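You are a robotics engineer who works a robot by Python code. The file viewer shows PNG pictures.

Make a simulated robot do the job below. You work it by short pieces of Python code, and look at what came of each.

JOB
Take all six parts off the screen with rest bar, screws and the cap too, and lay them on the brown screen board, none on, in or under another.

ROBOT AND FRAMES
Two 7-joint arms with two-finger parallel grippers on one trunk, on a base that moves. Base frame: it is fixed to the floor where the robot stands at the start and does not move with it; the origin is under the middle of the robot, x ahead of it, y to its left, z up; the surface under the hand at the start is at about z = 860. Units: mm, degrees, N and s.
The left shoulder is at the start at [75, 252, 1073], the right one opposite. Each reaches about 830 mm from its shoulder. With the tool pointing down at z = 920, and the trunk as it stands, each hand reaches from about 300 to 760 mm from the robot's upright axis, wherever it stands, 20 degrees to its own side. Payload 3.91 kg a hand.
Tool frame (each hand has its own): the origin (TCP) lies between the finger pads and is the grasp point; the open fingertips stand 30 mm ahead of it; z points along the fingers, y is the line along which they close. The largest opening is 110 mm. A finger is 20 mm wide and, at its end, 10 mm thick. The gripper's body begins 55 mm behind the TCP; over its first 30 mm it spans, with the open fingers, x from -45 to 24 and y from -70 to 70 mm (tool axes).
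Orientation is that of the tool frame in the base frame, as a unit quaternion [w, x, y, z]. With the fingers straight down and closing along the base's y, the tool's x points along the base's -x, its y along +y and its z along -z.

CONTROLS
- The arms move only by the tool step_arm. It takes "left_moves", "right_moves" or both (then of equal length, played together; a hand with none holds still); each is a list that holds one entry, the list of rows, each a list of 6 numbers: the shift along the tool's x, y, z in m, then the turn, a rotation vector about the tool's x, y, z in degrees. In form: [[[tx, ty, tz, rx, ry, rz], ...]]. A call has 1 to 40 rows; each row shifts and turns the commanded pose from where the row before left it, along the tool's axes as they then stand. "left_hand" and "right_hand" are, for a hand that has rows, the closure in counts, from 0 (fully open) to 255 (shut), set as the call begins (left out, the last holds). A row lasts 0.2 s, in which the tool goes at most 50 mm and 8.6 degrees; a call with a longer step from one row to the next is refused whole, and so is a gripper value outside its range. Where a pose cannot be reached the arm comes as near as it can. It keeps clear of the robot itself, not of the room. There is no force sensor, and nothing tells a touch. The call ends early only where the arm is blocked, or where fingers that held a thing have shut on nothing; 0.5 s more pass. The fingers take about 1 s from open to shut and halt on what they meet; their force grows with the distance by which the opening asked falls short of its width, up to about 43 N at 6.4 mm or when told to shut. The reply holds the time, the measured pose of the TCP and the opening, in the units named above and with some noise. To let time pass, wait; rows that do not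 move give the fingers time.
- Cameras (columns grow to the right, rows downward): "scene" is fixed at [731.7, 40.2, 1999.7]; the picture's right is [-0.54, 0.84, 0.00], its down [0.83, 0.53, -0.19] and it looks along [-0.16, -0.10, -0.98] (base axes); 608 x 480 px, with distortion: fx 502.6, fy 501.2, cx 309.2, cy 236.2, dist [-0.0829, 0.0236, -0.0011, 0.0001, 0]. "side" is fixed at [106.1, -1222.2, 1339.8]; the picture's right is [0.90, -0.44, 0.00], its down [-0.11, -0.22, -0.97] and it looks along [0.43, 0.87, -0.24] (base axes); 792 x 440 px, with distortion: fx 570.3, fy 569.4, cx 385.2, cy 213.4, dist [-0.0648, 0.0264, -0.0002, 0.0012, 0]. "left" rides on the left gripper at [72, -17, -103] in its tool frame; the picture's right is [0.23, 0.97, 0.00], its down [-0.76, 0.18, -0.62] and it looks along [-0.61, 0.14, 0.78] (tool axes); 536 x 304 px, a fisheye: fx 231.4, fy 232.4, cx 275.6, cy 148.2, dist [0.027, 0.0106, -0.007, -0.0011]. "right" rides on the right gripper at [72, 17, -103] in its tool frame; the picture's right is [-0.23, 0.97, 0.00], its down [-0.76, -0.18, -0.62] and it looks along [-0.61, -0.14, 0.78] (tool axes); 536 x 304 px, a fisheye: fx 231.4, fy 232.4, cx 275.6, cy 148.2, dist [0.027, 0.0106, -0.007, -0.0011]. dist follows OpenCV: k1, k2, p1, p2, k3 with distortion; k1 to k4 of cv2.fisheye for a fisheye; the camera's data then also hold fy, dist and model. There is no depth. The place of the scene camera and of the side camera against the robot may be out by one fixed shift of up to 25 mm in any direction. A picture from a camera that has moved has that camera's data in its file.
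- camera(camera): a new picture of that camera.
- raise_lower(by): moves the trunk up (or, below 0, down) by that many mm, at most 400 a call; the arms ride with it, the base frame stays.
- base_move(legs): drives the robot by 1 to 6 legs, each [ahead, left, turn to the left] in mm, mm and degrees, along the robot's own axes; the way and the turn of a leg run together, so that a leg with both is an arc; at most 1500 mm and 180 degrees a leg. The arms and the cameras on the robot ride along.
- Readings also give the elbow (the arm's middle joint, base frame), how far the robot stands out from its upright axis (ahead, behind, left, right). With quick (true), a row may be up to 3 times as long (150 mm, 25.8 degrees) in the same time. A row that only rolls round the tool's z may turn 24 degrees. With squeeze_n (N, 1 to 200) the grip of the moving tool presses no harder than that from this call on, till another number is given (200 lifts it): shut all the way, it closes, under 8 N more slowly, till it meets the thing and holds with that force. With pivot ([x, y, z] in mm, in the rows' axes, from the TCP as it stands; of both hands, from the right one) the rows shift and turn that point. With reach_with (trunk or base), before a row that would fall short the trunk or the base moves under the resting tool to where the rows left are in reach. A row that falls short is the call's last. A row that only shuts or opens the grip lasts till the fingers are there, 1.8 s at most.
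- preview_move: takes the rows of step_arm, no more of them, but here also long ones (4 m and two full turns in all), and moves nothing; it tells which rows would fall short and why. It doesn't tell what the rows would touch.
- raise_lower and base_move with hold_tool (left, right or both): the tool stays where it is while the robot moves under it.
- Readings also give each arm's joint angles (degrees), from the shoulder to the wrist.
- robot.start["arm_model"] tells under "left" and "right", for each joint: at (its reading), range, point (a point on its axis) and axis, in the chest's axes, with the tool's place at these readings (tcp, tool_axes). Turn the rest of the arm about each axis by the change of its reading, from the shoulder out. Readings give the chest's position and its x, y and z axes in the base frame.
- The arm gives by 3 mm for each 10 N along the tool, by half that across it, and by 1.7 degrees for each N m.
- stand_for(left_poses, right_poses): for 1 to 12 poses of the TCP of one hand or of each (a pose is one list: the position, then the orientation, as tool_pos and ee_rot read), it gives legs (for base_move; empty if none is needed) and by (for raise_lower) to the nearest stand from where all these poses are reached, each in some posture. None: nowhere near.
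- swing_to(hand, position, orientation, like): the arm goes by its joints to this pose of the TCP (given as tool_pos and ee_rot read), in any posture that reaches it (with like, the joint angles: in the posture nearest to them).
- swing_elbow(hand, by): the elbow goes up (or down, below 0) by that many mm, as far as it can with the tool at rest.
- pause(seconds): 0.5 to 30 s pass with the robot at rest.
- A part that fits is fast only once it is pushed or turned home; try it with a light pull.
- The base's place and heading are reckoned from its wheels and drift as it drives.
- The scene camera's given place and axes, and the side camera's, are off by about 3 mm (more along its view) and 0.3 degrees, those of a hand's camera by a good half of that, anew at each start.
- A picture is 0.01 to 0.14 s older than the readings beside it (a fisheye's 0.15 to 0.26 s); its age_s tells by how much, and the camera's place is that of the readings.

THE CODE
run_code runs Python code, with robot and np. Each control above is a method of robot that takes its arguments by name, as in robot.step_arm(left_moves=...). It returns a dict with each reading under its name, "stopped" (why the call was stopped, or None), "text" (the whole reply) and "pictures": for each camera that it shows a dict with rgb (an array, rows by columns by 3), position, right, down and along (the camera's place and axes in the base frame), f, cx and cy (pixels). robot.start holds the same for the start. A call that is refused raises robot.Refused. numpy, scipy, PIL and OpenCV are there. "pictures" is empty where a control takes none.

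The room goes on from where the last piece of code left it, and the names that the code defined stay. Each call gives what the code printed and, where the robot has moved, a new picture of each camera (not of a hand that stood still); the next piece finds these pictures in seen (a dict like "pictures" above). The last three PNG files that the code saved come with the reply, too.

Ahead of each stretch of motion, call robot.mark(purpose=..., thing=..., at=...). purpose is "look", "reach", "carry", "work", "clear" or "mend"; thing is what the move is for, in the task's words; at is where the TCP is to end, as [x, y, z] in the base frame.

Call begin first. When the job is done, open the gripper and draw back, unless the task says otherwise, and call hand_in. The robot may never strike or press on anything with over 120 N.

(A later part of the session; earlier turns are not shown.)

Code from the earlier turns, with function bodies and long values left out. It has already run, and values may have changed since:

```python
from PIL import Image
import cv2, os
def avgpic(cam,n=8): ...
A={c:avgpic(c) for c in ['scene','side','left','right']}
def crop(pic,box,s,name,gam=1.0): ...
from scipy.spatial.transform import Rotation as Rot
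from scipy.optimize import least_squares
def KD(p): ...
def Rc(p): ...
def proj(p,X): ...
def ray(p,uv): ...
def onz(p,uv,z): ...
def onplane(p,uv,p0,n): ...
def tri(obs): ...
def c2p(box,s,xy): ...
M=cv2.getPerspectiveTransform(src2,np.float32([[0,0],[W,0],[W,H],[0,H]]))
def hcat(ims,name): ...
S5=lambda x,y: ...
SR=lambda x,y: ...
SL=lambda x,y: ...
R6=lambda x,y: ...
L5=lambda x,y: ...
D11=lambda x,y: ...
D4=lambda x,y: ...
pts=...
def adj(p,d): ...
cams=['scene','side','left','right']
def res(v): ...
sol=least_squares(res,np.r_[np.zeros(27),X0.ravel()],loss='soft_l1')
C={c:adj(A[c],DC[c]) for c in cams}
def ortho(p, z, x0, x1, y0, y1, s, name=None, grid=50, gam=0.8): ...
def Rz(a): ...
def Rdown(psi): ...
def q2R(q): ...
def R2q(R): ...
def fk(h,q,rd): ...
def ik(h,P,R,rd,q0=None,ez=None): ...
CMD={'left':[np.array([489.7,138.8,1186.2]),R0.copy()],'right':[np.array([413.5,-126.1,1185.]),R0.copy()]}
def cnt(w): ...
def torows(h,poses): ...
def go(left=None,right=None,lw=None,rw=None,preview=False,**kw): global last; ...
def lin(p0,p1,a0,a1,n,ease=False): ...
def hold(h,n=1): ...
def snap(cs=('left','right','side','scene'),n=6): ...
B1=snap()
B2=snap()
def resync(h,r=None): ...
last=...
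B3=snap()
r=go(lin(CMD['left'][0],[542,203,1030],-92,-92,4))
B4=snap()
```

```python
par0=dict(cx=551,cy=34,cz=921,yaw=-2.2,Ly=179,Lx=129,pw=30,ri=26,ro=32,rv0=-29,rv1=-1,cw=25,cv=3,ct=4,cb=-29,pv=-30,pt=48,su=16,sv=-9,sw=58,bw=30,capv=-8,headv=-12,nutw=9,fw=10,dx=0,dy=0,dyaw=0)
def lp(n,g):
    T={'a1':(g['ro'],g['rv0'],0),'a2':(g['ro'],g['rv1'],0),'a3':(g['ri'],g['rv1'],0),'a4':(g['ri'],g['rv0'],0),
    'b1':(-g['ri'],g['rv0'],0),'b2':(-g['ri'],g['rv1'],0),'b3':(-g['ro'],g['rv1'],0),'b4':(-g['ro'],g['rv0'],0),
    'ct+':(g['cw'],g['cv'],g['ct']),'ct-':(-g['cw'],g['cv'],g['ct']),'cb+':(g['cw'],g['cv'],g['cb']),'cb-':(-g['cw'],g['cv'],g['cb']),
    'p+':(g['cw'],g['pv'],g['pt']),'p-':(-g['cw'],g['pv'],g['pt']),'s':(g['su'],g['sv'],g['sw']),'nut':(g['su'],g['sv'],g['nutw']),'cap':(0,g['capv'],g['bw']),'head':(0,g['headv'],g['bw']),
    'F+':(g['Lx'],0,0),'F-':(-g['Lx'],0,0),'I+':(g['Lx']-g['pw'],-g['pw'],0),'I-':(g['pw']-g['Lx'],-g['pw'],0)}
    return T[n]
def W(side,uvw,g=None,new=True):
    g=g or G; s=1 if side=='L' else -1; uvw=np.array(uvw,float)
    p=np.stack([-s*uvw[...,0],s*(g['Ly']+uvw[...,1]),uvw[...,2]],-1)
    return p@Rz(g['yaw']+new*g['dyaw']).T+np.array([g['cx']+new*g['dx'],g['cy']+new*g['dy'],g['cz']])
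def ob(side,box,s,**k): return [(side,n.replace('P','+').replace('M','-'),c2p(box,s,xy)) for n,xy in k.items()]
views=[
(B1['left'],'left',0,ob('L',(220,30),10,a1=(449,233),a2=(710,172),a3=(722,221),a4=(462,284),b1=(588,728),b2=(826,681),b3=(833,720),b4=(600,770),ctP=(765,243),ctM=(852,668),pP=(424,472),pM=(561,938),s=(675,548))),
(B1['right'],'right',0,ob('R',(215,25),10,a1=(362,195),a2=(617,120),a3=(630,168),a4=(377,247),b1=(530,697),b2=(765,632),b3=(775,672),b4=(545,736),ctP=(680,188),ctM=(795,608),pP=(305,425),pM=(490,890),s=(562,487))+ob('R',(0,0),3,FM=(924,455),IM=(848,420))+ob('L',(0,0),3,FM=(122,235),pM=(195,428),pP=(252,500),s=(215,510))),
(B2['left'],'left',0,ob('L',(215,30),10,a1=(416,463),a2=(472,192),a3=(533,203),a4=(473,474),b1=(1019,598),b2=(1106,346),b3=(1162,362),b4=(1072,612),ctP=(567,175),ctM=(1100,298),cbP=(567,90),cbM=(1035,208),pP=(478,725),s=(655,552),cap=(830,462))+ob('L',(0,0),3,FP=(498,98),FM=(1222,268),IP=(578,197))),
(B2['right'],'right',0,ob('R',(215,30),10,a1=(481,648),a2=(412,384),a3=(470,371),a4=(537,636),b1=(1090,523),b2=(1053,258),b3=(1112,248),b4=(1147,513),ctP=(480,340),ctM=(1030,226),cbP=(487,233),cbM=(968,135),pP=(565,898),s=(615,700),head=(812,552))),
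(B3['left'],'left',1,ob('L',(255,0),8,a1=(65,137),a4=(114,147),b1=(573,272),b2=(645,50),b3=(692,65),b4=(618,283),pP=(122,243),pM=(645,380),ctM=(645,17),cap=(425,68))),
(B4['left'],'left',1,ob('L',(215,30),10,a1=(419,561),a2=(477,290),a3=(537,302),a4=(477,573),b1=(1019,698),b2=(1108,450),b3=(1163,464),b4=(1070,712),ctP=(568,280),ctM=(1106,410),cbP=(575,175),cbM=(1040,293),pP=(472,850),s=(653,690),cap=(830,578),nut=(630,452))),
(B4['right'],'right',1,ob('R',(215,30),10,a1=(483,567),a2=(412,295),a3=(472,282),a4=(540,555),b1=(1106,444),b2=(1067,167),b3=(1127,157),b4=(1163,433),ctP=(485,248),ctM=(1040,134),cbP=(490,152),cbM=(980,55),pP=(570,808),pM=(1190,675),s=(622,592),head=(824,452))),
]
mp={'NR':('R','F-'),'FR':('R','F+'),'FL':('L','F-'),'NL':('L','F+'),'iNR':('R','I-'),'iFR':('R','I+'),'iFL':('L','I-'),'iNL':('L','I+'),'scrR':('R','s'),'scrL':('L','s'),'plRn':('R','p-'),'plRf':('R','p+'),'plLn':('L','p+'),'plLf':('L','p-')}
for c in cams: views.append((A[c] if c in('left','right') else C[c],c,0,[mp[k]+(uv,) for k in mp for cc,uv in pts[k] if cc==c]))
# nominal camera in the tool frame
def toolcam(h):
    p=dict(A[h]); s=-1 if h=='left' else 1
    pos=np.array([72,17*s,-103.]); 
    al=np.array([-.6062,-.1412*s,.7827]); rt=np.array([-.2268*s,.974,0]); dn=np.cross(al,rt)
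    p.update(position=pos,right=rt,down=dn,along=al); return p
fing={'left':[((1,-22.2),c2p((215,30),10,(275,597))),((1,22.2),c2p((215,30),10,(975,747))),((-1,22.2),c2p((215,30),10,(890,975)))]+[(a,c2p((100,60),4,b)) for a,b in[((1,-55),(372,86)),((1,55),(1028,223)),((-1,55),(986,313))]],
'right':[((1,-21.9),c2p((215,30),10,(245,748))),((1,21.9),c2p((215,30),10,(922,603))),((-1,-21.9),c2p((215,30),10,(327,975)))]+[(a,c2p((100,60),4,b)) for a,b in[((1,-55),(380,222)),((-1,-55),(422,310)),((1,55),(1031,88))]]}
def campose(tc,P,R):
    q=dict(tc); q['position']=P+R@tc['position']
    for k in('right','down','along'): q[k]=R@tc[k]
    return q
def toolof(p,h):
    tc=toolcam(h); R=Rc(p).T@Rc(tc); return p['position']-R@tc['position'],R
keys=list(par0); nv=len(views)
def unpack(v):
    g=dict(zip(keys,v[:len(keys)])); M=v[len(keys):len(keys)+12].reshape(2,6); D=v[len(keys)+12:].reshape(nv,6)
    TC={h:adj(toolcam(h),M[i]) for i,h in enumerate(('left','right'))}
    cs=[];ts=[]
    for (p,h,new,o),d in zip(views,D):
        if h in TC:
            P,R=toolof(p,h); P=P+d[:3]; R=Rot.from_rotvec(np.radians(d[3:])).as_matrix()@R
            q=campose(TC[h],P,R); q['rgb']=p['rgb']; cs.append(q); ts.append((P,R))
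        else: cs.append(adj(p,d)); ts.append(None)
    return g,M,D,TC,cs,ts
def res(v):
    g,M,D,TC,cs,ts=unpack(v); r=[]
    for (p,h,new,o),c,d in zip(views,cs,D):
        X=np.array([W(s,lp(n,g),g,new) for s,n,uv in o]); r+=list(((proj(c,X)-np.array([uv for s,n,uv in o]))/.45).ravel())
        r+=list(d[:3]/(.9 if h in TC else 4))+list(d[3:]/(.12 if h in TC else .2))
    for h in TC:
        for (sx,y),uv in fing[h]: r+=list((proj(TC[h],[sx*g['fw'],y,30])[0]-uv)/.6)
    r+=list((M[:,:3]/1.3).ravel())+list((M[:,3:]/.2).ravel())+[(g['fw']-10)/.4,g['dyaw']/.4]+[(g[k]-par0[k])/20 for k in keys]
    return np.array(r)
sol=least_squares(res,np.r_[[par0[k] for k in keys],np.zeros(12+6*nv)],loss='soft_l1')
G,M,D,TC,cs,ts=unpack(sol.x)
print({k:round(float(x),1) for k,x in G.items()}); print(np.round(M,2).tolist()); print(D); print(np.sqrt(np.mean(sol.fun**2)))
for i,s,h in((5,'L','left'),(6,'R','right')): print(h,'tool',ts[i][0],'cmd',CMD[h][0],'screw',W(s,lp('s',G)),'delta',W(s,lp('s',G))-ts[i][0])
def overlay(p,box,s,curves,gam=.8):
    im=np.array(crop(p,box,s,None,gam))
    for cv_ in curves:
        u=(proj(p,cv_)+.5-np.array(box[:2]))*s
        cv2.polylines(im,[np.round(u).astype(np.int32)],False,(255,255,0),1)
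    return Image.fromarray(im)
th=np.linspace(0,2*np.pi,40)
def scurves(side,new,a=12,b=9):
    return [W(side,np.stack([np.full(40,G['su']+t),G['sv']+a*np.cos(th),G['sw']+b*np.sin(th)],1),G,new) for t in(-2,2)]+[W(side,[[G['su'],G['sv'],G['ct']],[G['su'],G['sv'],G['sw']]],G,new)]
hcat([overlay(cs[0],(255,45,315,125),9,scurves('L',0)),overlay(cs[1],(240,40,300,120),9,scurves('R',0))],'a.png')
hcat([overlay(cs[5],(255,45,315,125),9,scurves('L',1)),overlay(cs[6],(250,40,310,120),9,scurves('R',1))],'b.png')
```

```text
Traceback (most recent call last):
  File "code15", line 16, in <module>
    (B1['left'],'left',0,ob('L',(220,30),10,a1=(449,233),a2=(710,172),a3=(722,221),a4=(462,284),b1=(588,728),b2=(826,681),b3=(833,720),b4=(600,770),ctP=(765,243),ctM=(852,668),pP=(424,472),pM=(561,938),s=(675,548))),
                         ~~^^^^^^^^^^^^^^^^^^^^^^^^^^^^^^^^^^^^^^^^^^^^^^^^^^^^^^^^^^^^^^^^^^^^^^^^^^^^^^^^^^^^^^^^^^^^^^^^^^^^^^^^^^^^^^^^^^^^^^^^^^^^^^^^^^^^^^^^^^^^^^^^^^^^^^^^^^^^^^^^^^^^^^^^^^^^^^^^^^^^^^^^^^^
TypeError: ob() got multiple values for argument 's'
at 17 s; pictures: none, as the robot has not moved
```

```python
def ob(side,box,sc,**k): return [(side,n.replace('P','+').replace('M','-'),c2p(box,sc,xy)) for n,xy in k.items()]
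views=[
(B1['left'],'left',0,ob('L',(220,30),10,a1=(449,233),a2=(710,172),a3=(722,221),a4=(462,284),b1=(588,728),b2=(826,681),b3=(833,720),b4=(600,770),ctP=(765,243),ctM=(852,668),pP=(424,472),pM=(561,938),s=(675,548))),
(B1['right'],'right',0,ob('R',(215,25),10,a1=(362,195),a2=(617,120),a3=(630,168),a4=(377,247),b1=(530,697),b2=(765,632),b3=(775,672),b4=(545,736),ctP=(680,188),ctM=(795,608),pP=(305,425),pM=(490,890),s=(562,487))+ob('R',(0,0),3,FM=(924,455),IM=(848,420))+ob('L',(0,0),3,FM=(122,235),pM=(195,428),pP=(252,500),s=(215,510))),
(B2['left'],'left',0,ob('L',(215,30),10,a1=(416,463),a2=(472,192),a3=(533,203),a4=(473,474),b1=(1019,598),b2=(1106,346),b3=(1162,362),b4=(1072,612),ctP=(567,175),ctM=(1100,298),cbP=(567,90),cbM=(1035,208),pP=(478,725),s=(655,552),cap=(830,462))+ob('L',(0,0),3,FP=(498,98),FM=(1222,268),IP=(578,197))),
(B2['right'],'right',0,ob('R',(215,30),10,a1=(481,648),a2=(412,384),a3=(470,371),a4=(537,636),b1=(1090,523),b2=(1053,258),b3=(1112,248),b4=(1147,513),ctP=(480,340),ctM=(1030,226),cbP=(487,233),cbM=(968,135),pP=(565,898),s=(615,700),head=(812,552))),
(B3['left'],'left',1,ob('L',(255,0),8,a1=(65,137),a4=(114,147),b1=(573,272),b2=(645,50),b3=(692,65),b4=(618,283),pP=(122,243),pM=(645,380),ctM=(645,17),cap=(425,68))),
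(B4['left'],'left',1,ob('L',(215,30),10,a1=(419,561),a2=(477,290),a3=(537,302),a4=(477,573),b1=(1019,698),b2=(1108,450),b3=(1163,464),b4=(1070,712),ctP=(568,280),ctM=(1106,410),cbP=(575,175),cbM=(1040,293),pP=(472,850),s=(653,690),cap=(830,578),nut=(630,452))),
(B4['right'],'right',1,ob('R',(215,30),10,a1=(483,567),a2=(412,295),a3=(472,282),a4=(540,555),b1=(1106,444),b2=(1067,167),b3=(1127,157),b4=(1163,433),ctP=(485,248),ctM=(1040,134),cbP=(490,152),cbM=(980,55),pP=(570,808),pM=(1190,675),s=(622,592),head=(824,452))),
]
mp={'NR':('R','F-'),'FR':('R','F+'),'FL':('L','F-'),'NL':('L','F+'),'iNR':('R','I-'),'iFR':('R','I+'),'iFL':('L','I-'),'iNL':('L','I+'),'scrR':('R','s'),'scrL':('L','s'),'plRn':('R','p-'),'plRf':('R','p+'),'plLn':('L','p+'),'plLf':('L','p-')}
for c in cams: views.append((A[c] if c in('left','right') else C[c],c,0,[mp[k]+(uv,) for k in mp for cc,uv in pts[k] if cc==c]))
def toolcam(h):
    p=dict(A[h]); s=-1 if h=='left' else 1
    pos=np.array([72,17*s,-103.]); 
    al=np.array([-.6062,-.1412*s,.7827]); rt=np.array([-.2268*s,.974,0]); dn=np.cross(al,rt)
    p.update(position=pos,right=rt,down=dn,along=al); return p
fing={'left':[((1,-22.2),c2p((215,30),10,(275,597))),((1,22.2),c2p((215,30),10,(975,747))),((-1,22.2),c2p((215,30),10,(890,975)))]+[(a,c2p((100,60),4,b)) for a,b in[((1,-55),(372,86)),((1,55),(1028,223)),((-1,55),(986,313))]],
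'right':[((1,-21.9),c2p((215,30),10,(245,748))),((1,21.9),c2p((215,30),10,(922,603))),((-1,-21.9),c2p((215,30),10,(327,975)))]+[(a,c2p((100,60),4,b)) for a,b in[((1,-55),(380,222)),((-1,-55),(422,310)),((1,55),(1031,88))]]}
def campose(tc,P,R):
    q=dict(tc); q['position']=P+R@tc['position']
    for k in('right','down','along'): q[k]=R@tc[k]
    return q
def toolof(p,h):
    tc=toolcam(h); R=Rc(p).T@Rc(tc); return p['position']-R@tc['position'],R
keys=list(par0); nv=len(views)
def unpack(v):
    g=dict(zip(keys,v[:len(keys)])); M=v[len(keys):len(keys)+12].reshape(2,6); D=v[len(keys)+12:].reshape(nv,6)
    TC={h:adj(toolcam(h),M[i]) for i,h in enumerate(('left','right'))}
    cs=[];ts=[]
    for (p,h,new,o),d in zip(views,D):
        if h in TC:
            P,R=toolof(p,h); P=P+d[:3]; R=Rot.from_rotvec(np.radians(d[3:])).as_matrix()@R
            q=campose(TC[h],P,R); q['rgb']=p['rgb']; cs.append(q); ts.append((P,R))
        else: cs.append(adj(p,d)); ts.append(None)
    return g,M,D,TC,cs,ts
def res(v):
    g,M,D,TC,cs,ts=unpack(v); r=[]
    for (p,h,new,o),c,d in zip(views,cs,D):
        X=np.array([W(s,lp(n,g),g,new) for s,n,uv in o]); r+=list(((proj(c,X)-np.array([uv for s,n,uv in o]))/.45).ravel())
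        r+=list(d[:3]/(.9 if h in TC else 4))+list(d[3:]/(.12 if h in TC else .2))
    for h in TC:
        for (sx,y),uv in fing[h]: r+=list((proj(TC[h],[sx*g['fw'],y,30])[0]-uv)/.6)
    r+=list((M[:,:3]/1.3).ravel())+list((M[:,3:]/.2).ravel())+[(g['fw']-10)/.4,g['dyaw']/.4]+[(g[k]-par0[k])/20 for k in keys]
    return np.array(r)
sol=least_squares(res,np.r_[[par0[k] for k in keys],np.zeros(12+6*nv)],loss='soft_l1')
G,M,D,TC,cs,ts=unpack(sol.x)
print({k:round(float(x),1) for k,x in G.items()}); print(np.round(M,2).tolist()); print(D); print(np.sqrt(np.mean(sol.fun**2)))
for i,s,h in((5,'L','left'),(6,'R','right')): print(h,'tool',ts[i][0],'cmd',CMD[h][0],'screw',W(s,lp('s',G)),'delta',W(s,lp('s',G))-ts[i][0])
def overlay(p,box,s,curves,gam=.8):
    im=np.array(crop(p,box,s,None,gam))
    for cv_ in curves:
        u=(proj(p,cv_)+.5-np.array(box[:2]))*s
        cv2.polylines(im,[np.round(u).astype(np.int32)],False,(255,255,0),1)
    return Image.fromarray(im)
th=np.linspace(0,2*np.pi,40)
def scurves(side,new,a=12,b=9):
    return [W(side,np.stack([np.full(40,G['su']+t),G['sv']+a*np.cos(th),G['sw']+b*np.sin(th)],1),G,new) for t in(-2,2)]+[W(side,[[G['su'],G['sv'],G['ct']],[G['su'],G['sv'],G['sw']]],G,new)]
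hcat([overlay(cs[0],(255,45,315,125),9,scurves('L',0)),overlay(cs[1],(240,40,300,120),9,scurves('R',0))],'a.png')
hcat([overlay(cs[5],(255,45,315,125),9,scurves('L',1)),overlay(cs[6],(250,40,310,120),9,scurves('R',1))],'b.png')
```

```text
{'cx': 552.1, 'cy': 35.0, 'cz': 920.7, 'yaw': -2.5, 'Ly': 179.3, 'Lx': 128.7, 'pw': 29.9, 'ri': 28.3, 'ro': 34.0, 'rv0': -29.1, 'rv1': -0.8, 'cw': 25.7, 'cv': 3.4, 'ct': 3.4, 'cb': -34.7, 'pv': -31.7, 'pt': 48.6, 'su': 16.3, 'sv': -10.0, 'sw': 58.4, 'bw': 29.4, 'capv': -9.6, 'headv': -13.6, 'nutw': 8.5, 'fw': 9.5, 'dx': 0.2, 'dy': -1.5, 'dyaw': -0.0}
[[-0.63, 0.49, 1.33, -0.24, -0.04, 0.09], [0.09, -0.34, -0.31, -0.03, -0.06, -0.06]]
[[-1.3  0.  -0.3 -0.1  0.   0. ]
 [ 0.7  0.9  2.8  0.2  0.1  1.3]
 [-0.1 -0.8 -0.5 -0.  -0.2 -0.1]
 [-0.2 -3.  -0.4 -0.1  0.1 -0.1]
 [-1.7  0.6 -0.5  0.  -0.   0. ]
 [ 0.3 -0.2  0.2  0.  -0.1 -0. ]
 [ 0.6 -0.4  0.1 -0.   0.  -0. ]
 [ 0.4  0.8  1.1  0.  -0.1 -0. ]
 [ 0.2  2.4  2.  -0.1 -0.  -0. ]
 [-0.3  0.1  0.3 -0.1 -0.  -0. ]
 [ 1.2  0.7  0.   0.  -0.  -0.1]]
1.01302485603743
left tool [ 539.9  205.4 1030.1] cmd [ 542.  203. 1030.] screw [543.4 203.4 979. ] delta [  3.5  -2.  -51. ]
right tool [ 563.8 -131.4 1030.5] cmd [ 563.7 -131.3 1031.1] screw [ 561.3 -136.4  979. ] delta [ -2.5  -5.  -51.5]
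at 17 s; pictures: a.png, b.png
```

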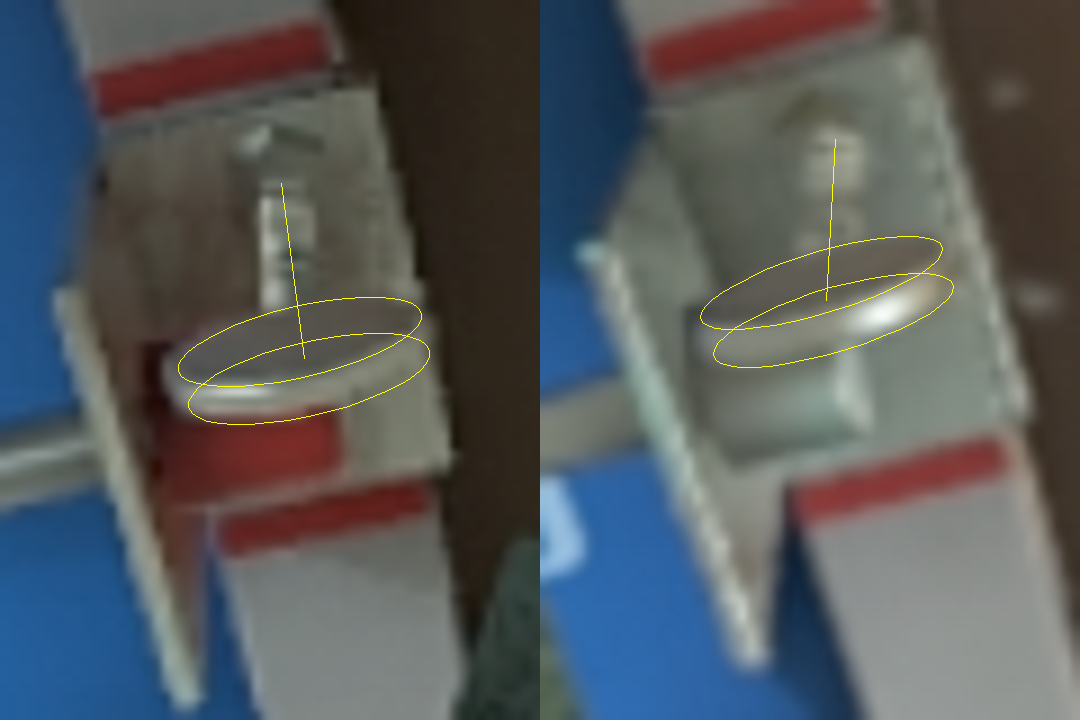

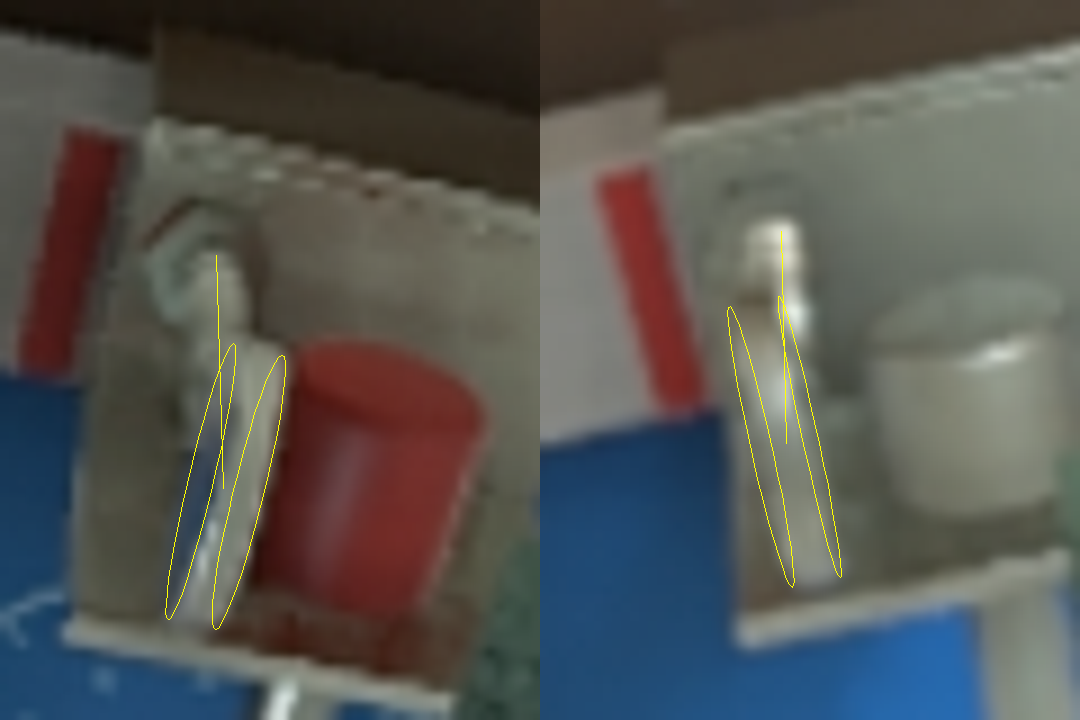

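```python
CMD['left'][0]=np.array([540.,205.3,1029.9]); CMD['right'][0]=np.array([563.9,-131.2,1030.7])
SLp=np.array([543.2,203.1,1003.]); SRp=np.array([561.3,-136.2,1003.])
r=go(lin(CMD['left'][0],SLp,-92,-92.4,3),lin(CMD['right'][0],SRp,-272,-272.4,3),lw=20,rw=20)
print([l for l in r['text'].split('\n') if 'allow' in l])
def hcam(h,p,use='cmd'):
    P,R=p['cmd'] if use=='cmd' else toolof(p,h)
    q=campose(TC[h],P,R); q['rgb']=p['rgb']; return q
def ccurves(side,dv=0):
    f=lambda ns:W(side,np.array([lp(n,G) for n in ns]))
    g=lambda ns:W(side,np.array([lp(n,G) for n in ns])+[0,dv,0])
    return [f(['a1','a2','a3','a4','a1']),f(['b1','b2','b3','b4','b1']),g(['ct+','ct-','cb-','cb+','ct+']),g(['p+','p-'])]
B5=snap()
hcat([overlay(hcam('left',B5['left']),(240,35,340,145),7,scurves('L',1)+ccurves('L'),.7),overlay(hcam('right',B5['right']),(240,35,340,145),7,scurves('R',1)+ccurves('R'))],'a.png')
crop(B5['side'],(280,170,400,300),8,'c.png',.7)
```

```text
left t 18.7 pos [544.3, 202.4, 1002.1] err [ 1.1 -0.7 -0.9] rot [ 0.   0.3 -0.1] w 19.3 q [133.7, 54.6, -87.4, 90.6, 97.5, -102.6, -55.3]
right t 18.7 pos [558.9, -138.9, 1005.6] err [-2.4 -2.7  2.6] rot [ 0.   0.  -0.2] w 19.5 q [147.7, 3.3, -110.4, 68.5, -58.6, 83.9, 151.0]
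["left joints allow a turn about the tool's z of: [110.0, -230.0]", "right joints allow a turn about the tool's z of: [40.0, -320.0]"]
at 19 s; pictures: scene, right, left, side, a.png, c.png
```

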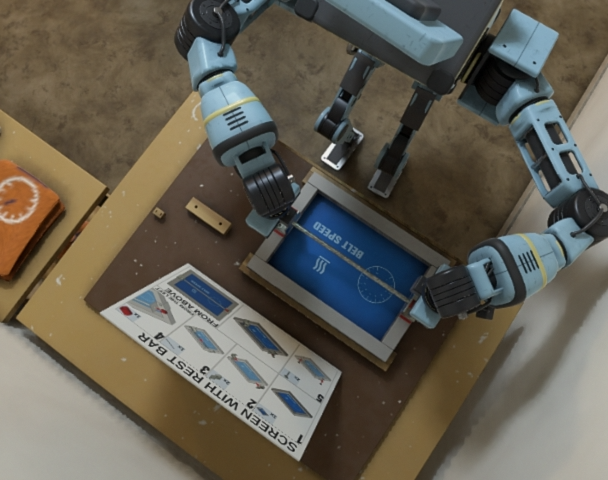

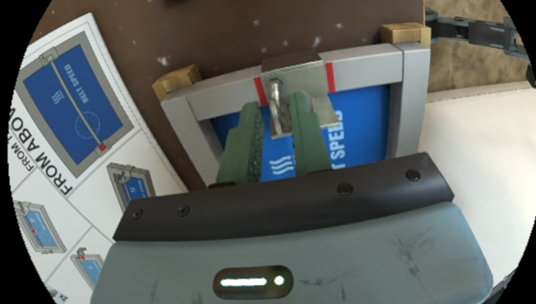

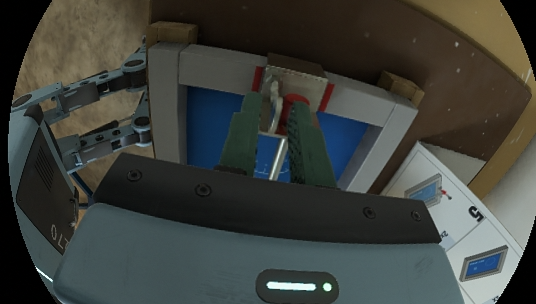

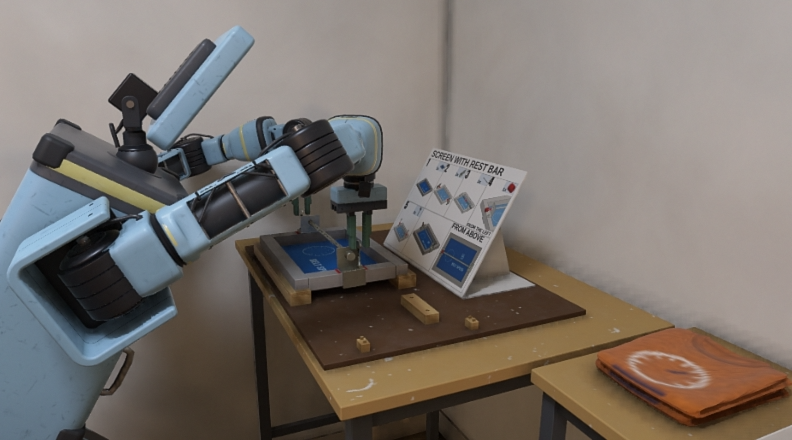

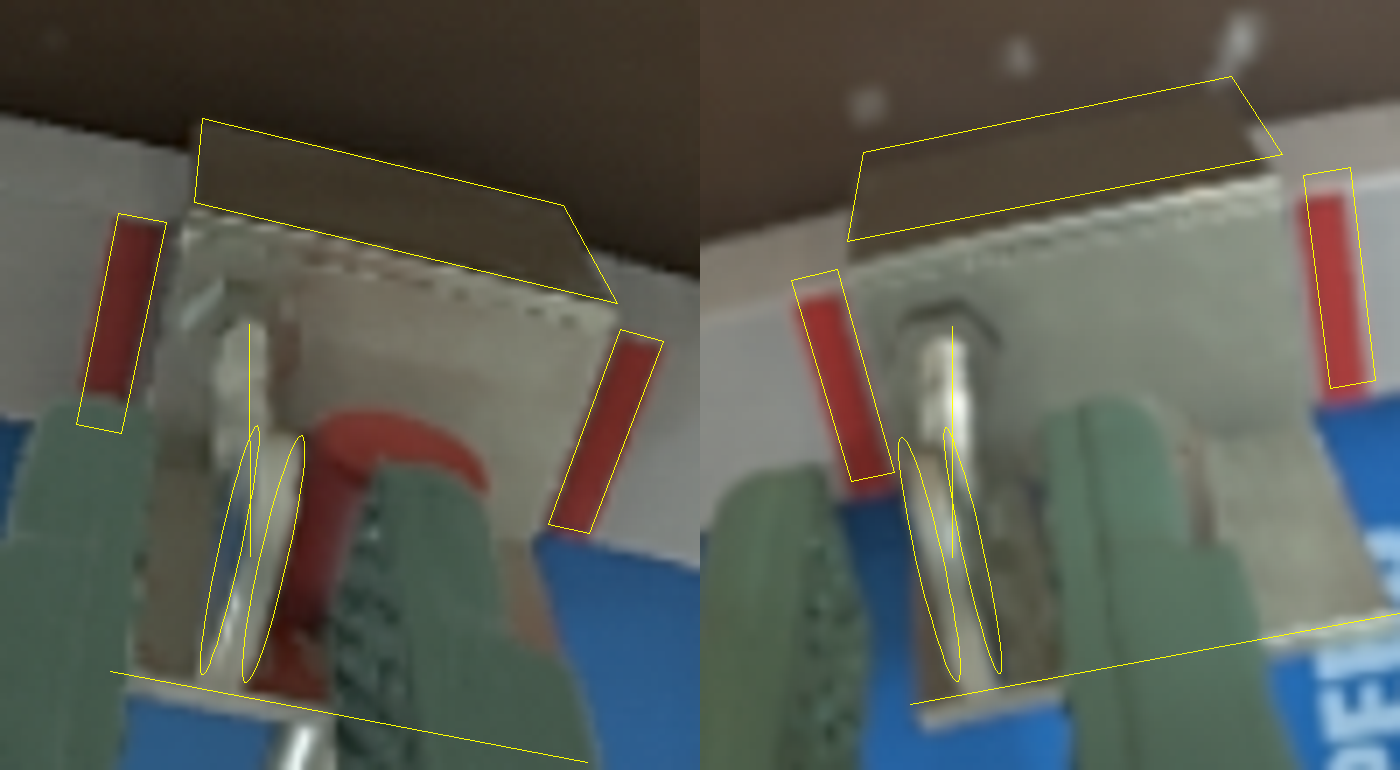

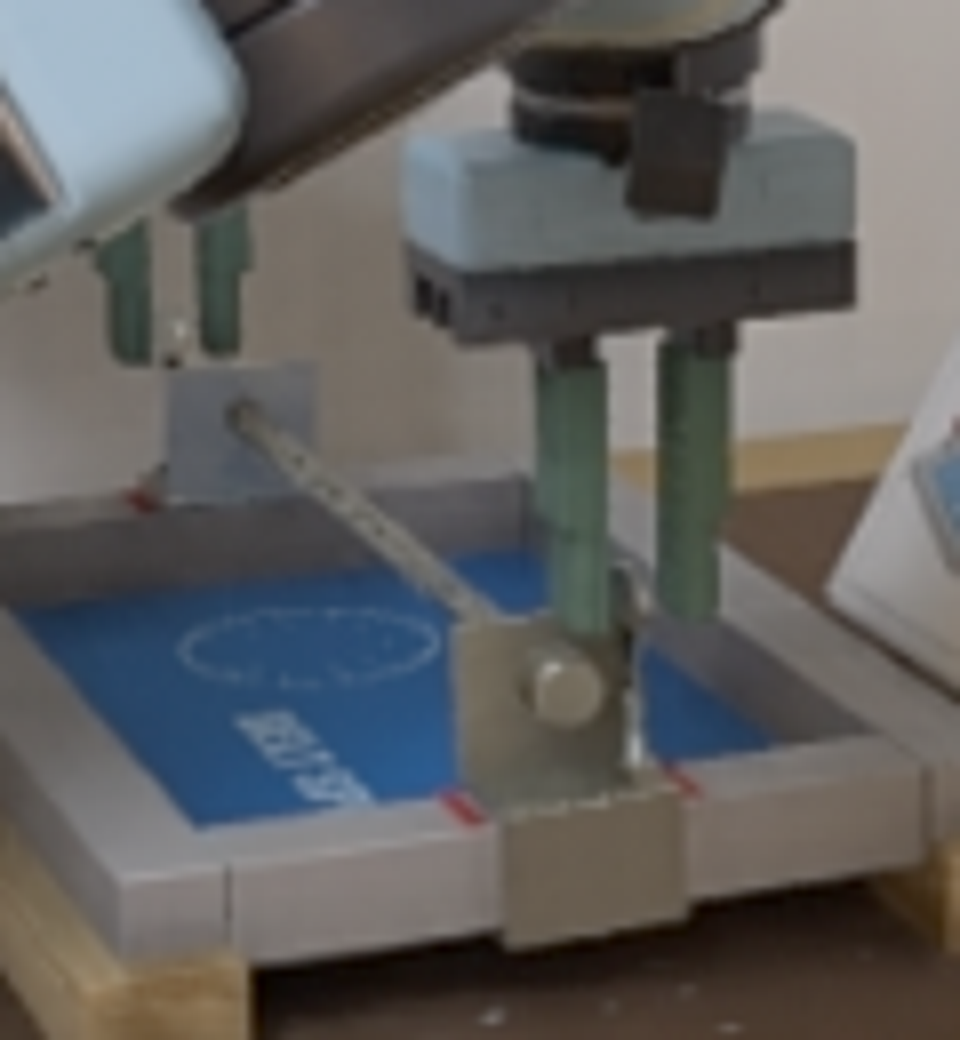

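```python
def locate(h,p,o):
    P0,R=p['cmd']
    X=np.array([W(s,lp(n,G)) for s,n,uv in o]); U=np.array([uv for s,n,uv in o])
    Rm=toolof(p,h)[1]
    f=lambda d:np.r_[((proj(campose(TC[h],P0+d,Rm),X)-U)/.4).ravel(),d/5]
    s=least_squares(f,np.zeros(3),loss='soft_l1'); rd=p['rd']
    print(h,'vision',s.x,'rms %.2f'%np.sqrt(np.mean(s.fun**2)),'cam',toolof(p,h)[0]-P0,'read',np.array(rd[h+'_tool_pos'])-P0,'fk',fk(h,rd[h+'_joint angles'],rd)[0]-P0)
    return s.x
dl=locate('left',B5['left'],ob('L',(240,35),7,a2=(117,218),a3=(164,225),b2=(620,337),b3=(662,347),b4=(590,540),b1=(550,529),ctP=(187,207),ctM=(617,311)))
dr=locate('right',B5['right'],ob('R',(140,35),7,a2=(795,302),a3=(838,293),a1=(849,504),a4=(890,494),b2=(1297,199),b3=(1342,191),b4=(1370,396),b1=(1327,404),ctM=(1277,175),pP=(920,722)))
print(last['text'])
```

```text
left vision [ 0.6  0.3 -1.3] rms 0.57 cam [ 0.5  0.  -2.9] read [ 1.1 -0.7 -0.9] fk [-0.1  0.7 -0.4]
right vision [-0.6 -3.5  1.4] rms 0.89 cam [-1.3 -5.7  2.2] read [-2.4 -2.7  2.6] fk [-2.1 -3.7  3. ]
time: 18.7
left_tool_pos: [544.3, 202.4, 1002.1]
left_ee_rot: [-0.002, 0.722, 0.691, -0.002]
left_gripper_width: 19.3
left_joint angles: [133.7, 54.6, -87.4, 90.6, 97.5, -102.6, -55.3]
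left_elbow: [289.0, 359.2, 1121.3]
right_tool_pos: [558.9, -138.9, 1005.6]
right_ee_rot: [0.0, -0.691, 0.723, 0.0]
right_gripper_width: 19.5
right_joint angles: [147.7, 3.3, -110.4, 68.5, -58.6, 83.9, 151.0]
right_elbow: [380.5, -391.3, 1210.2]
left joints allow a turn about the tool's z of: [110.0, -230.0]
right joints allow a turn about the tool's z of: [40.0, -320.0]
trunk travel left (down, up): [-337.0, 178.0]
robot x, y, heading: [4.8, -144.1, -0.1]
stands out: [617.0, 309.0, 574.0, 319.0]
chest position: [57.0, -144.8, 1086.0]
chest axes: [[0.8526, -0.0019, -0.5226], [0.0024, 1.0, 0.0002], [0.5226, -0.0014, 0.8526]]
at 19 s; pictures: none, as the robot has not moved
```

```python
CMD['left'][0]=CMD['left'][0]+[.5,.2,-1.1]; CMD['right'][0]=CMD['right'][0]+[-1.0,-3.5,1.7]
robot.mark(purpose='work',thing='screws',at=[543,203,1003])
r=go([(SLp,Rdown(-92.4))]*4,[(SRp,Rdown(-272.4))]*4,lw=0,rw=0)
B6=snap(('left','right'))
if 1<r['left_gripper_width']<7 and 1<r['right_gripper_width']<7:
    r=go(lin(SLp,SLp,-92.4,-56.4,6),lin(SRp,SRp,-272.4,-236.4,6))
B7=snap()
hcat([overlay(hcam(h,B6[h]),(230,35,330,145),7,scurves(s,1)+ccurves(s),.75) for h,s in(('left','L'),('right','R'))],'a.png')
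hcat([overlay(hcam(h,B7[h]),(230,35,330,145),7,ccurves(s),.75) for h,s in(('left','L'),('right','R'))],'b.png')
```

```text
left t 19.5 pos [542.3, 201.9, 1002.4] err [-0.9 -1.2 -0.6] rot [ 0.1  0.4 -0. ] w 2.7 q [133.8, 54.4, -87.3, 90.6, 97.6, -103.0, -55.1]
right t 19.5 pos [561.1, -138.0, 1002.7] err [-0.2 -1.8 -0.3] rot [-0.2 -0.2 -0.2] w 2.6 q [147.6, 2.7, -110.5, 68.1, -58.9, 83.7, 151.3]
left t 21.2 pos [544.7, 202.0, 1002.3] err [ 1.5 -1.1 -0.7] rot [ 0.   0.3 -0.1] w 2.6 q [133.2, 54.2, -86.4, 90.2, 97.2, -103.3, -19.4]
right t 21.2 pos [560.7, -136.9, 1002.5] err [-0.6 -0.7 -0.5] rot [-0.4 -0.3  0.1] w 2.6 q [144.9, 3.3, -105.9, 67.8, -63.5, 86.7, 116.6]
at 21 s; pictures: scene, right, left, side, a.png, b.png
```

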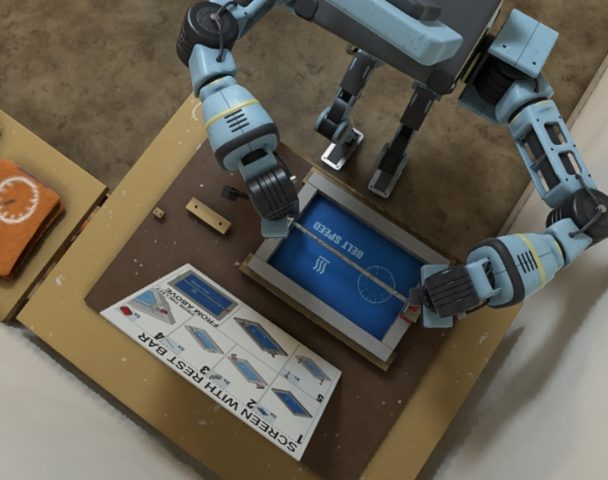

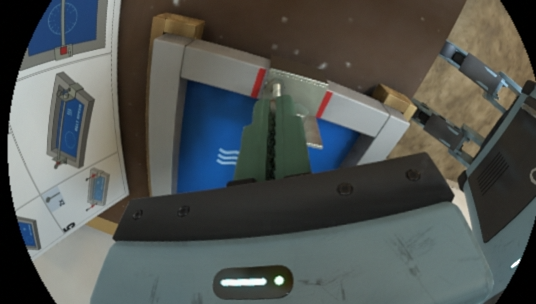

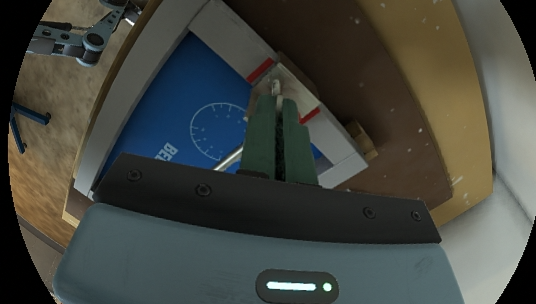

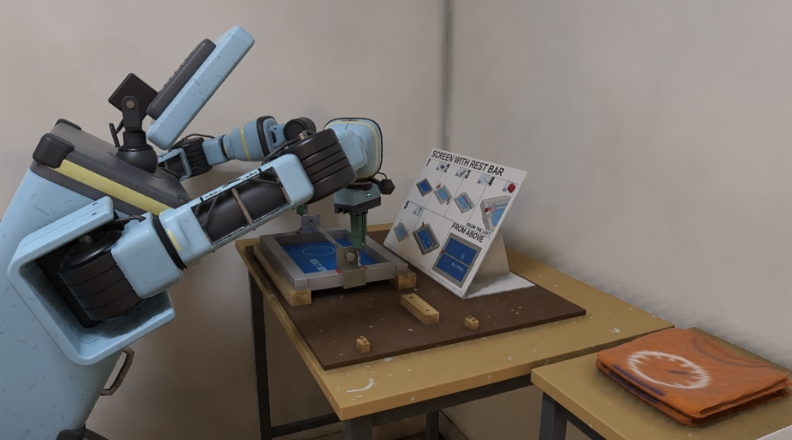

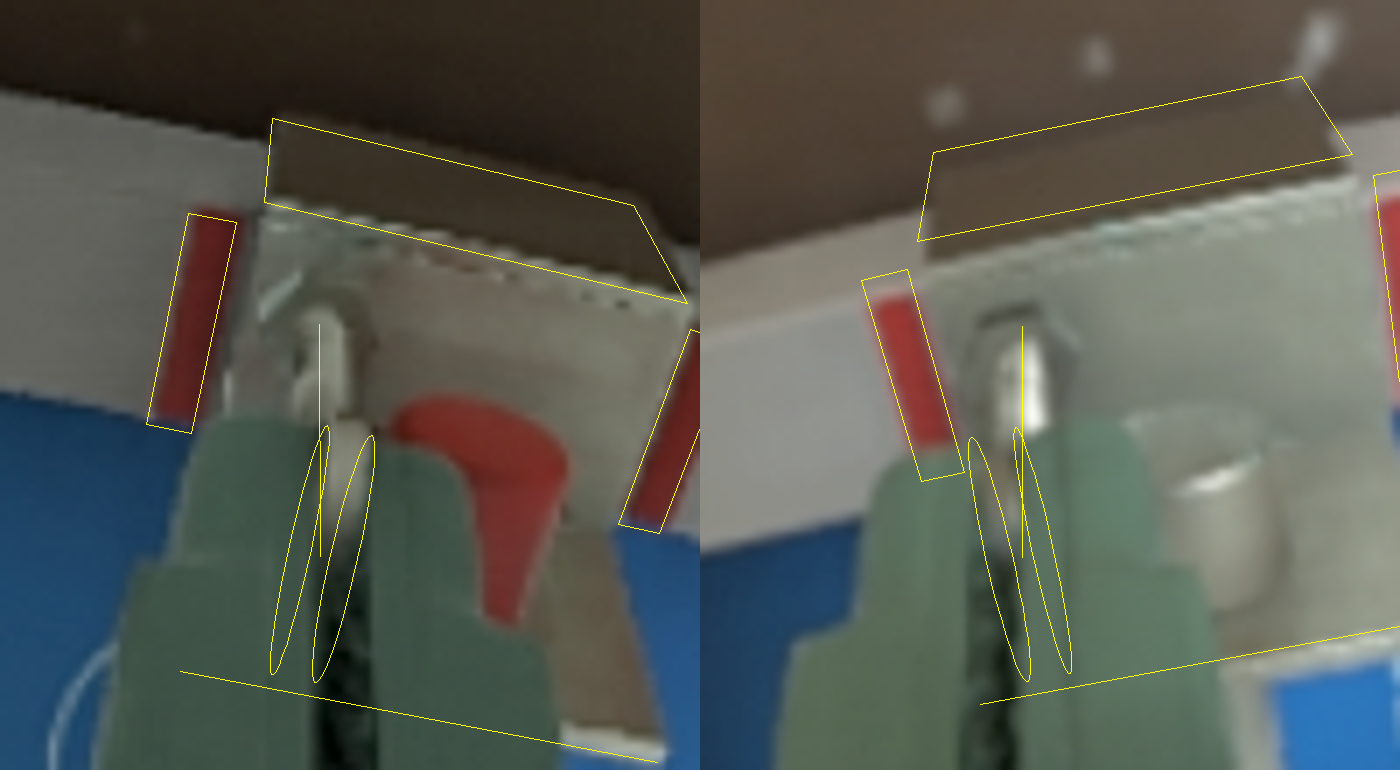

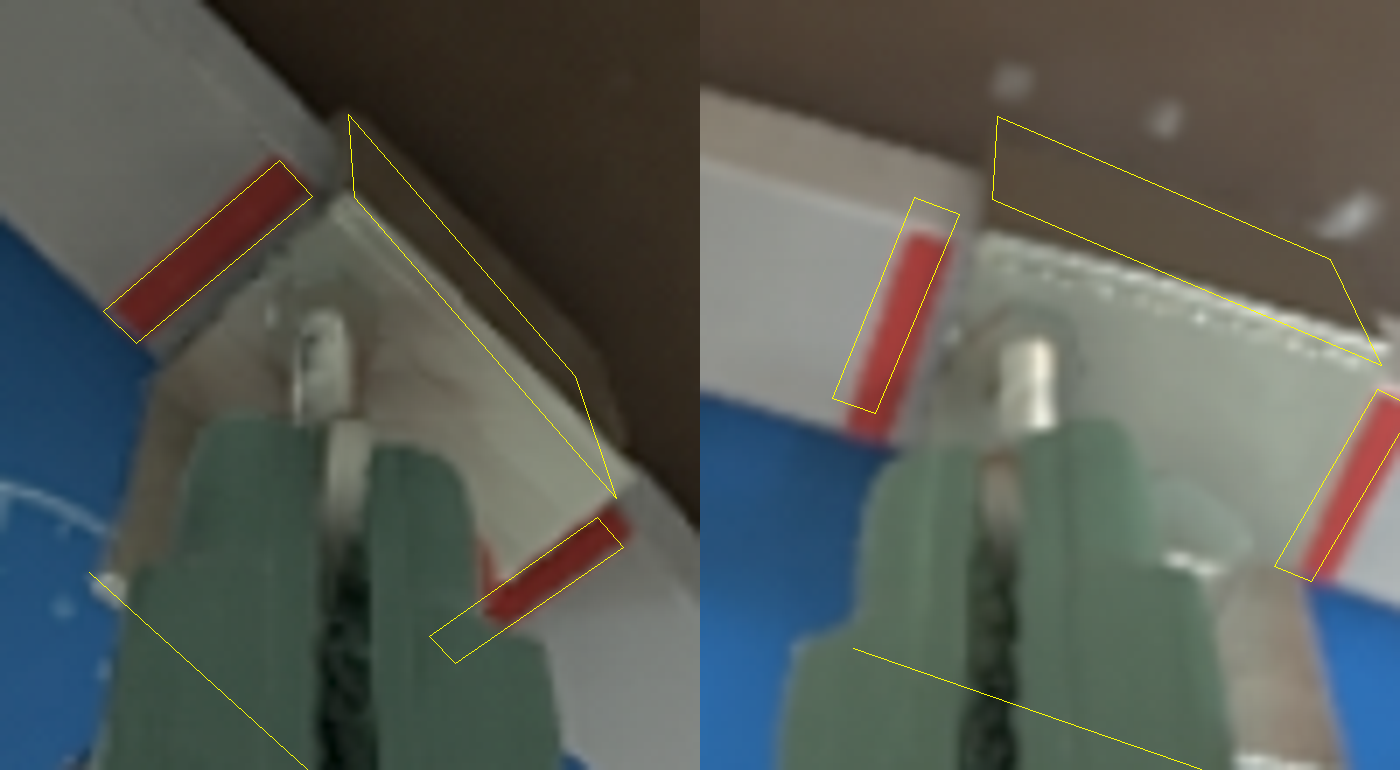

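```python
B8=snap()
print([ (c,B8[c]['age_s'],B7[c]['age_s']) for c in B8])
hcat([overlay(hcam(h,B8[h]),(230,35,330,145),7,ccurves(s),.75) for h,s in(('left','L'),('right','R'))],'b.png')
fc=[np.array([W('L',lp('F+',G),G,0),W('L',lp('F-',G),G,0),W('R',lp('F+',G),G,0),W('R',lp('F-',G),G,0),W('L',lp('F+',G),G,0)])]
hcat([overlay(adj(p,D[7]),(230,150,470,380),3,fc) for p in(C['scene'],B8['scene'])],'a.png')
hcat([crop(p,(250,190,430,310),4,None) for p in(B5['side'],B8['side'])],'c.png')
```

```text
[('left', 0.184, 0.184), ('right', 0.246, 0.246), ('side', 0.121, 0.121), ('scene', 0.111, 0.111)]
at 21 s; pictures: b.png, a.png, c.png
```

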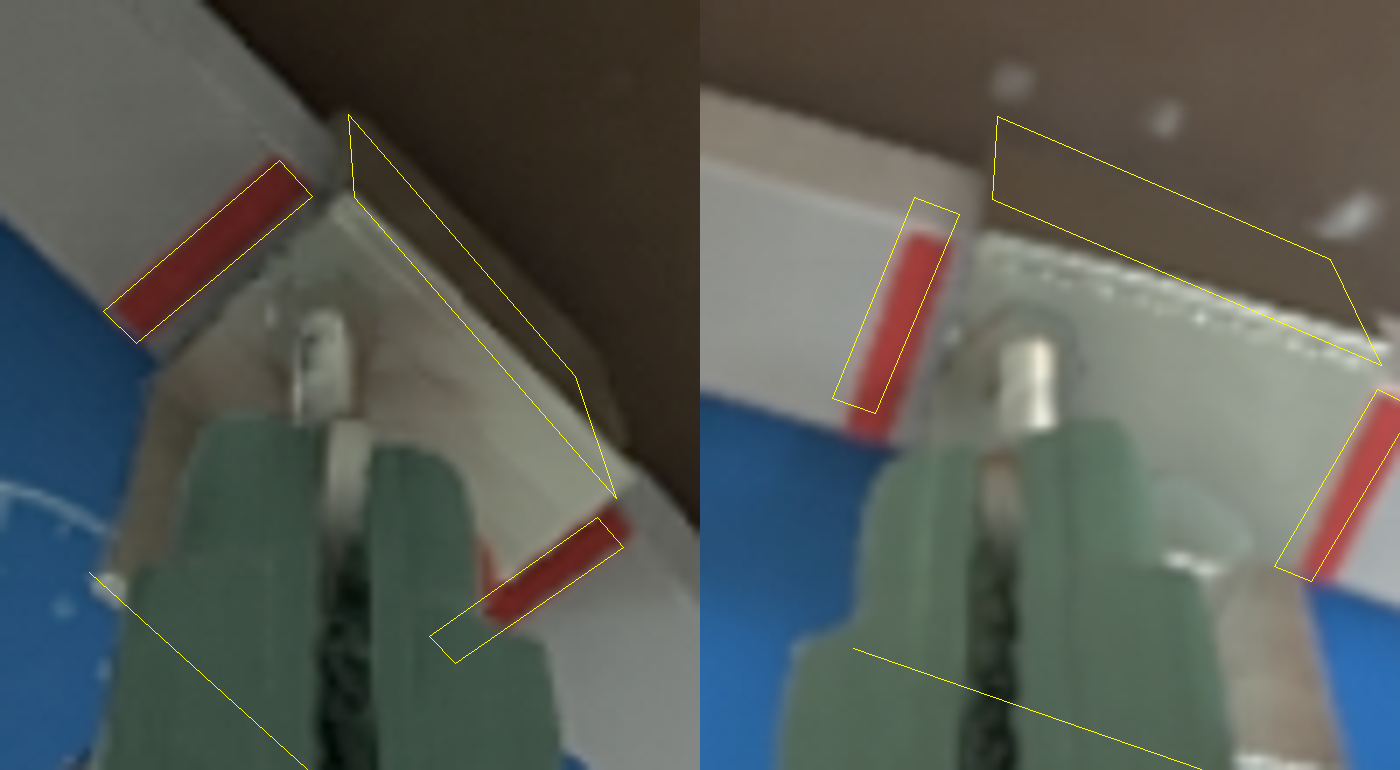

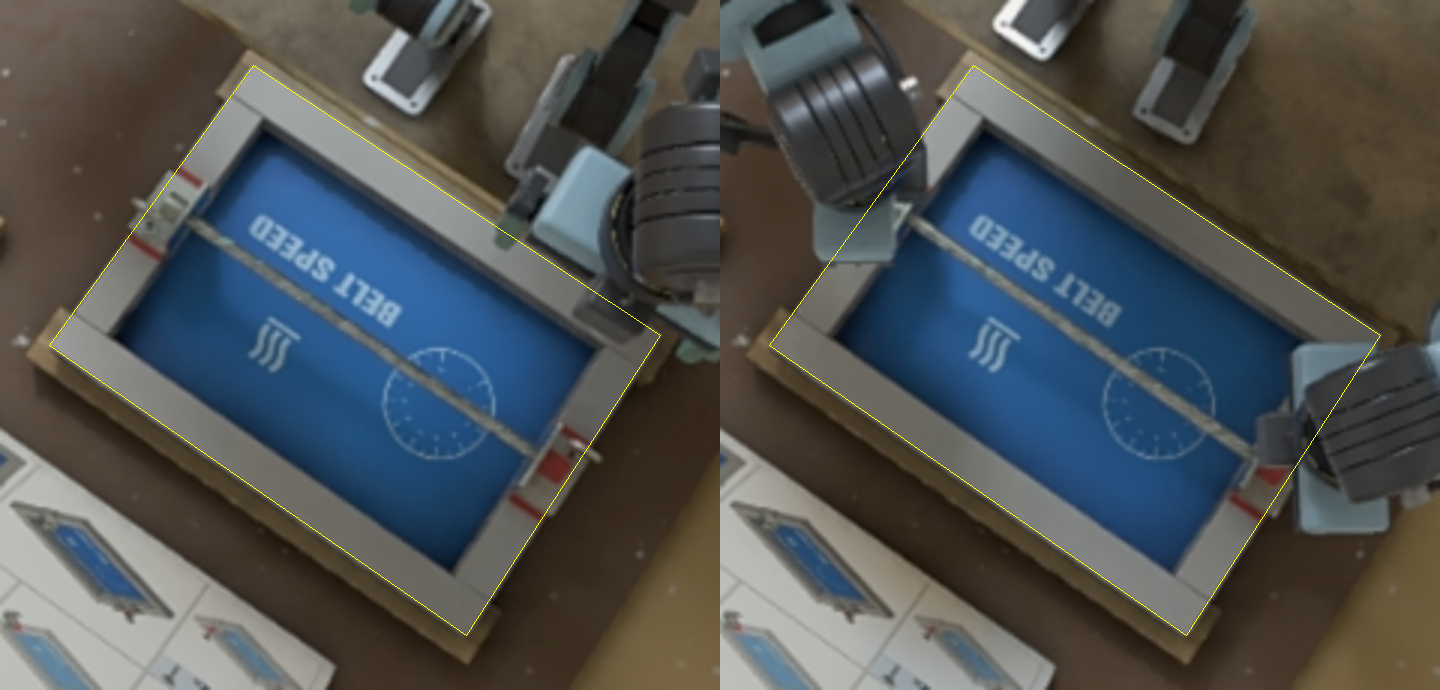

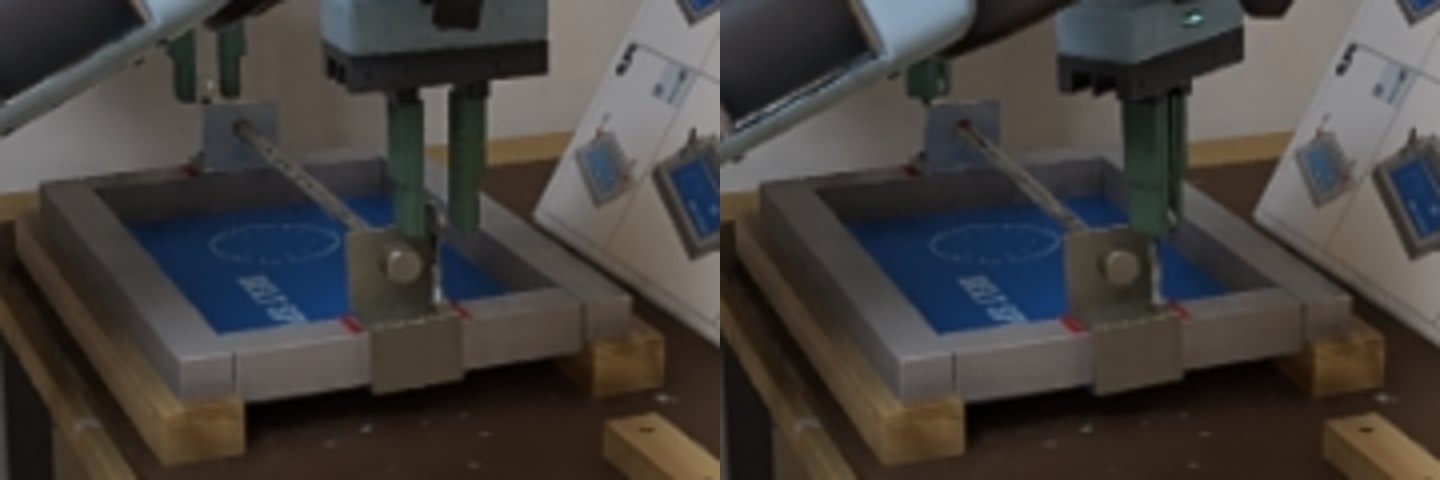

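```python
def turn(S,off,a0,a1,z0,z1,n):
    o=[]
    for t in np.arange(1,n+1)/n:
        R=Rdown(a0+(a1-a0)*t); o.append((np.array([S[0],S[1],z0+(z1-z0)*t])+off*R[:,0],R))
    return o
def still(p,n=2): return p+[p[-1]]*n
r=go(still(turn(SLp,-.6,-56.4,125,1003,1004,33)),still(turn(SRp,3.0,-236.4,40,1004,1005.5,33)))
print([l for l in r['text'].split('\n') if 'allow' in l], r['stands out'])
def look(box=(215,25,335,145),s=6,scr=False):
    B=snap()
    hcat([overlay(hcam(h,B[h]),box,s,ccurves(sd)+(scurves(sd,1)[2:] if scr else []),.75) for h,sd in(('left','L'),('right','R'))],'a.png')
    hcat([crop(p,(280,180,390,300),6,None,.75) for p in(B5['side'],B['side'])],'c.png')
    return B
B9=look()
```

```text
left t 28.2 pos [543.4, 204.7, 1003.4] err [ 0.5  1.1 -0.6] rot [0.9 0.3 0.2] w 2.3 q [139.1, 54.0, -94.5, 90.0, 99.8, -100.6, 161.8]
right t 28.2 pos [558.1, -137.2, 1003.8] err [-0.9  0.9 -1.7] rot [-0.1 -0.   0.4] w 2.6 q [132.7, 5.1, -85.5, 68.6, -81.6, 99.3, -156.0]
["left joints allow a turn about the tool's z of: [330.0, -10.0]", "right joints allow a turn about the tool's z of: [350.0, -10.0]"] [627.0, 310.0, 573.0, 319.0]
at 28 s; pictures: scene, right, left, side, a.png, c.png
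```

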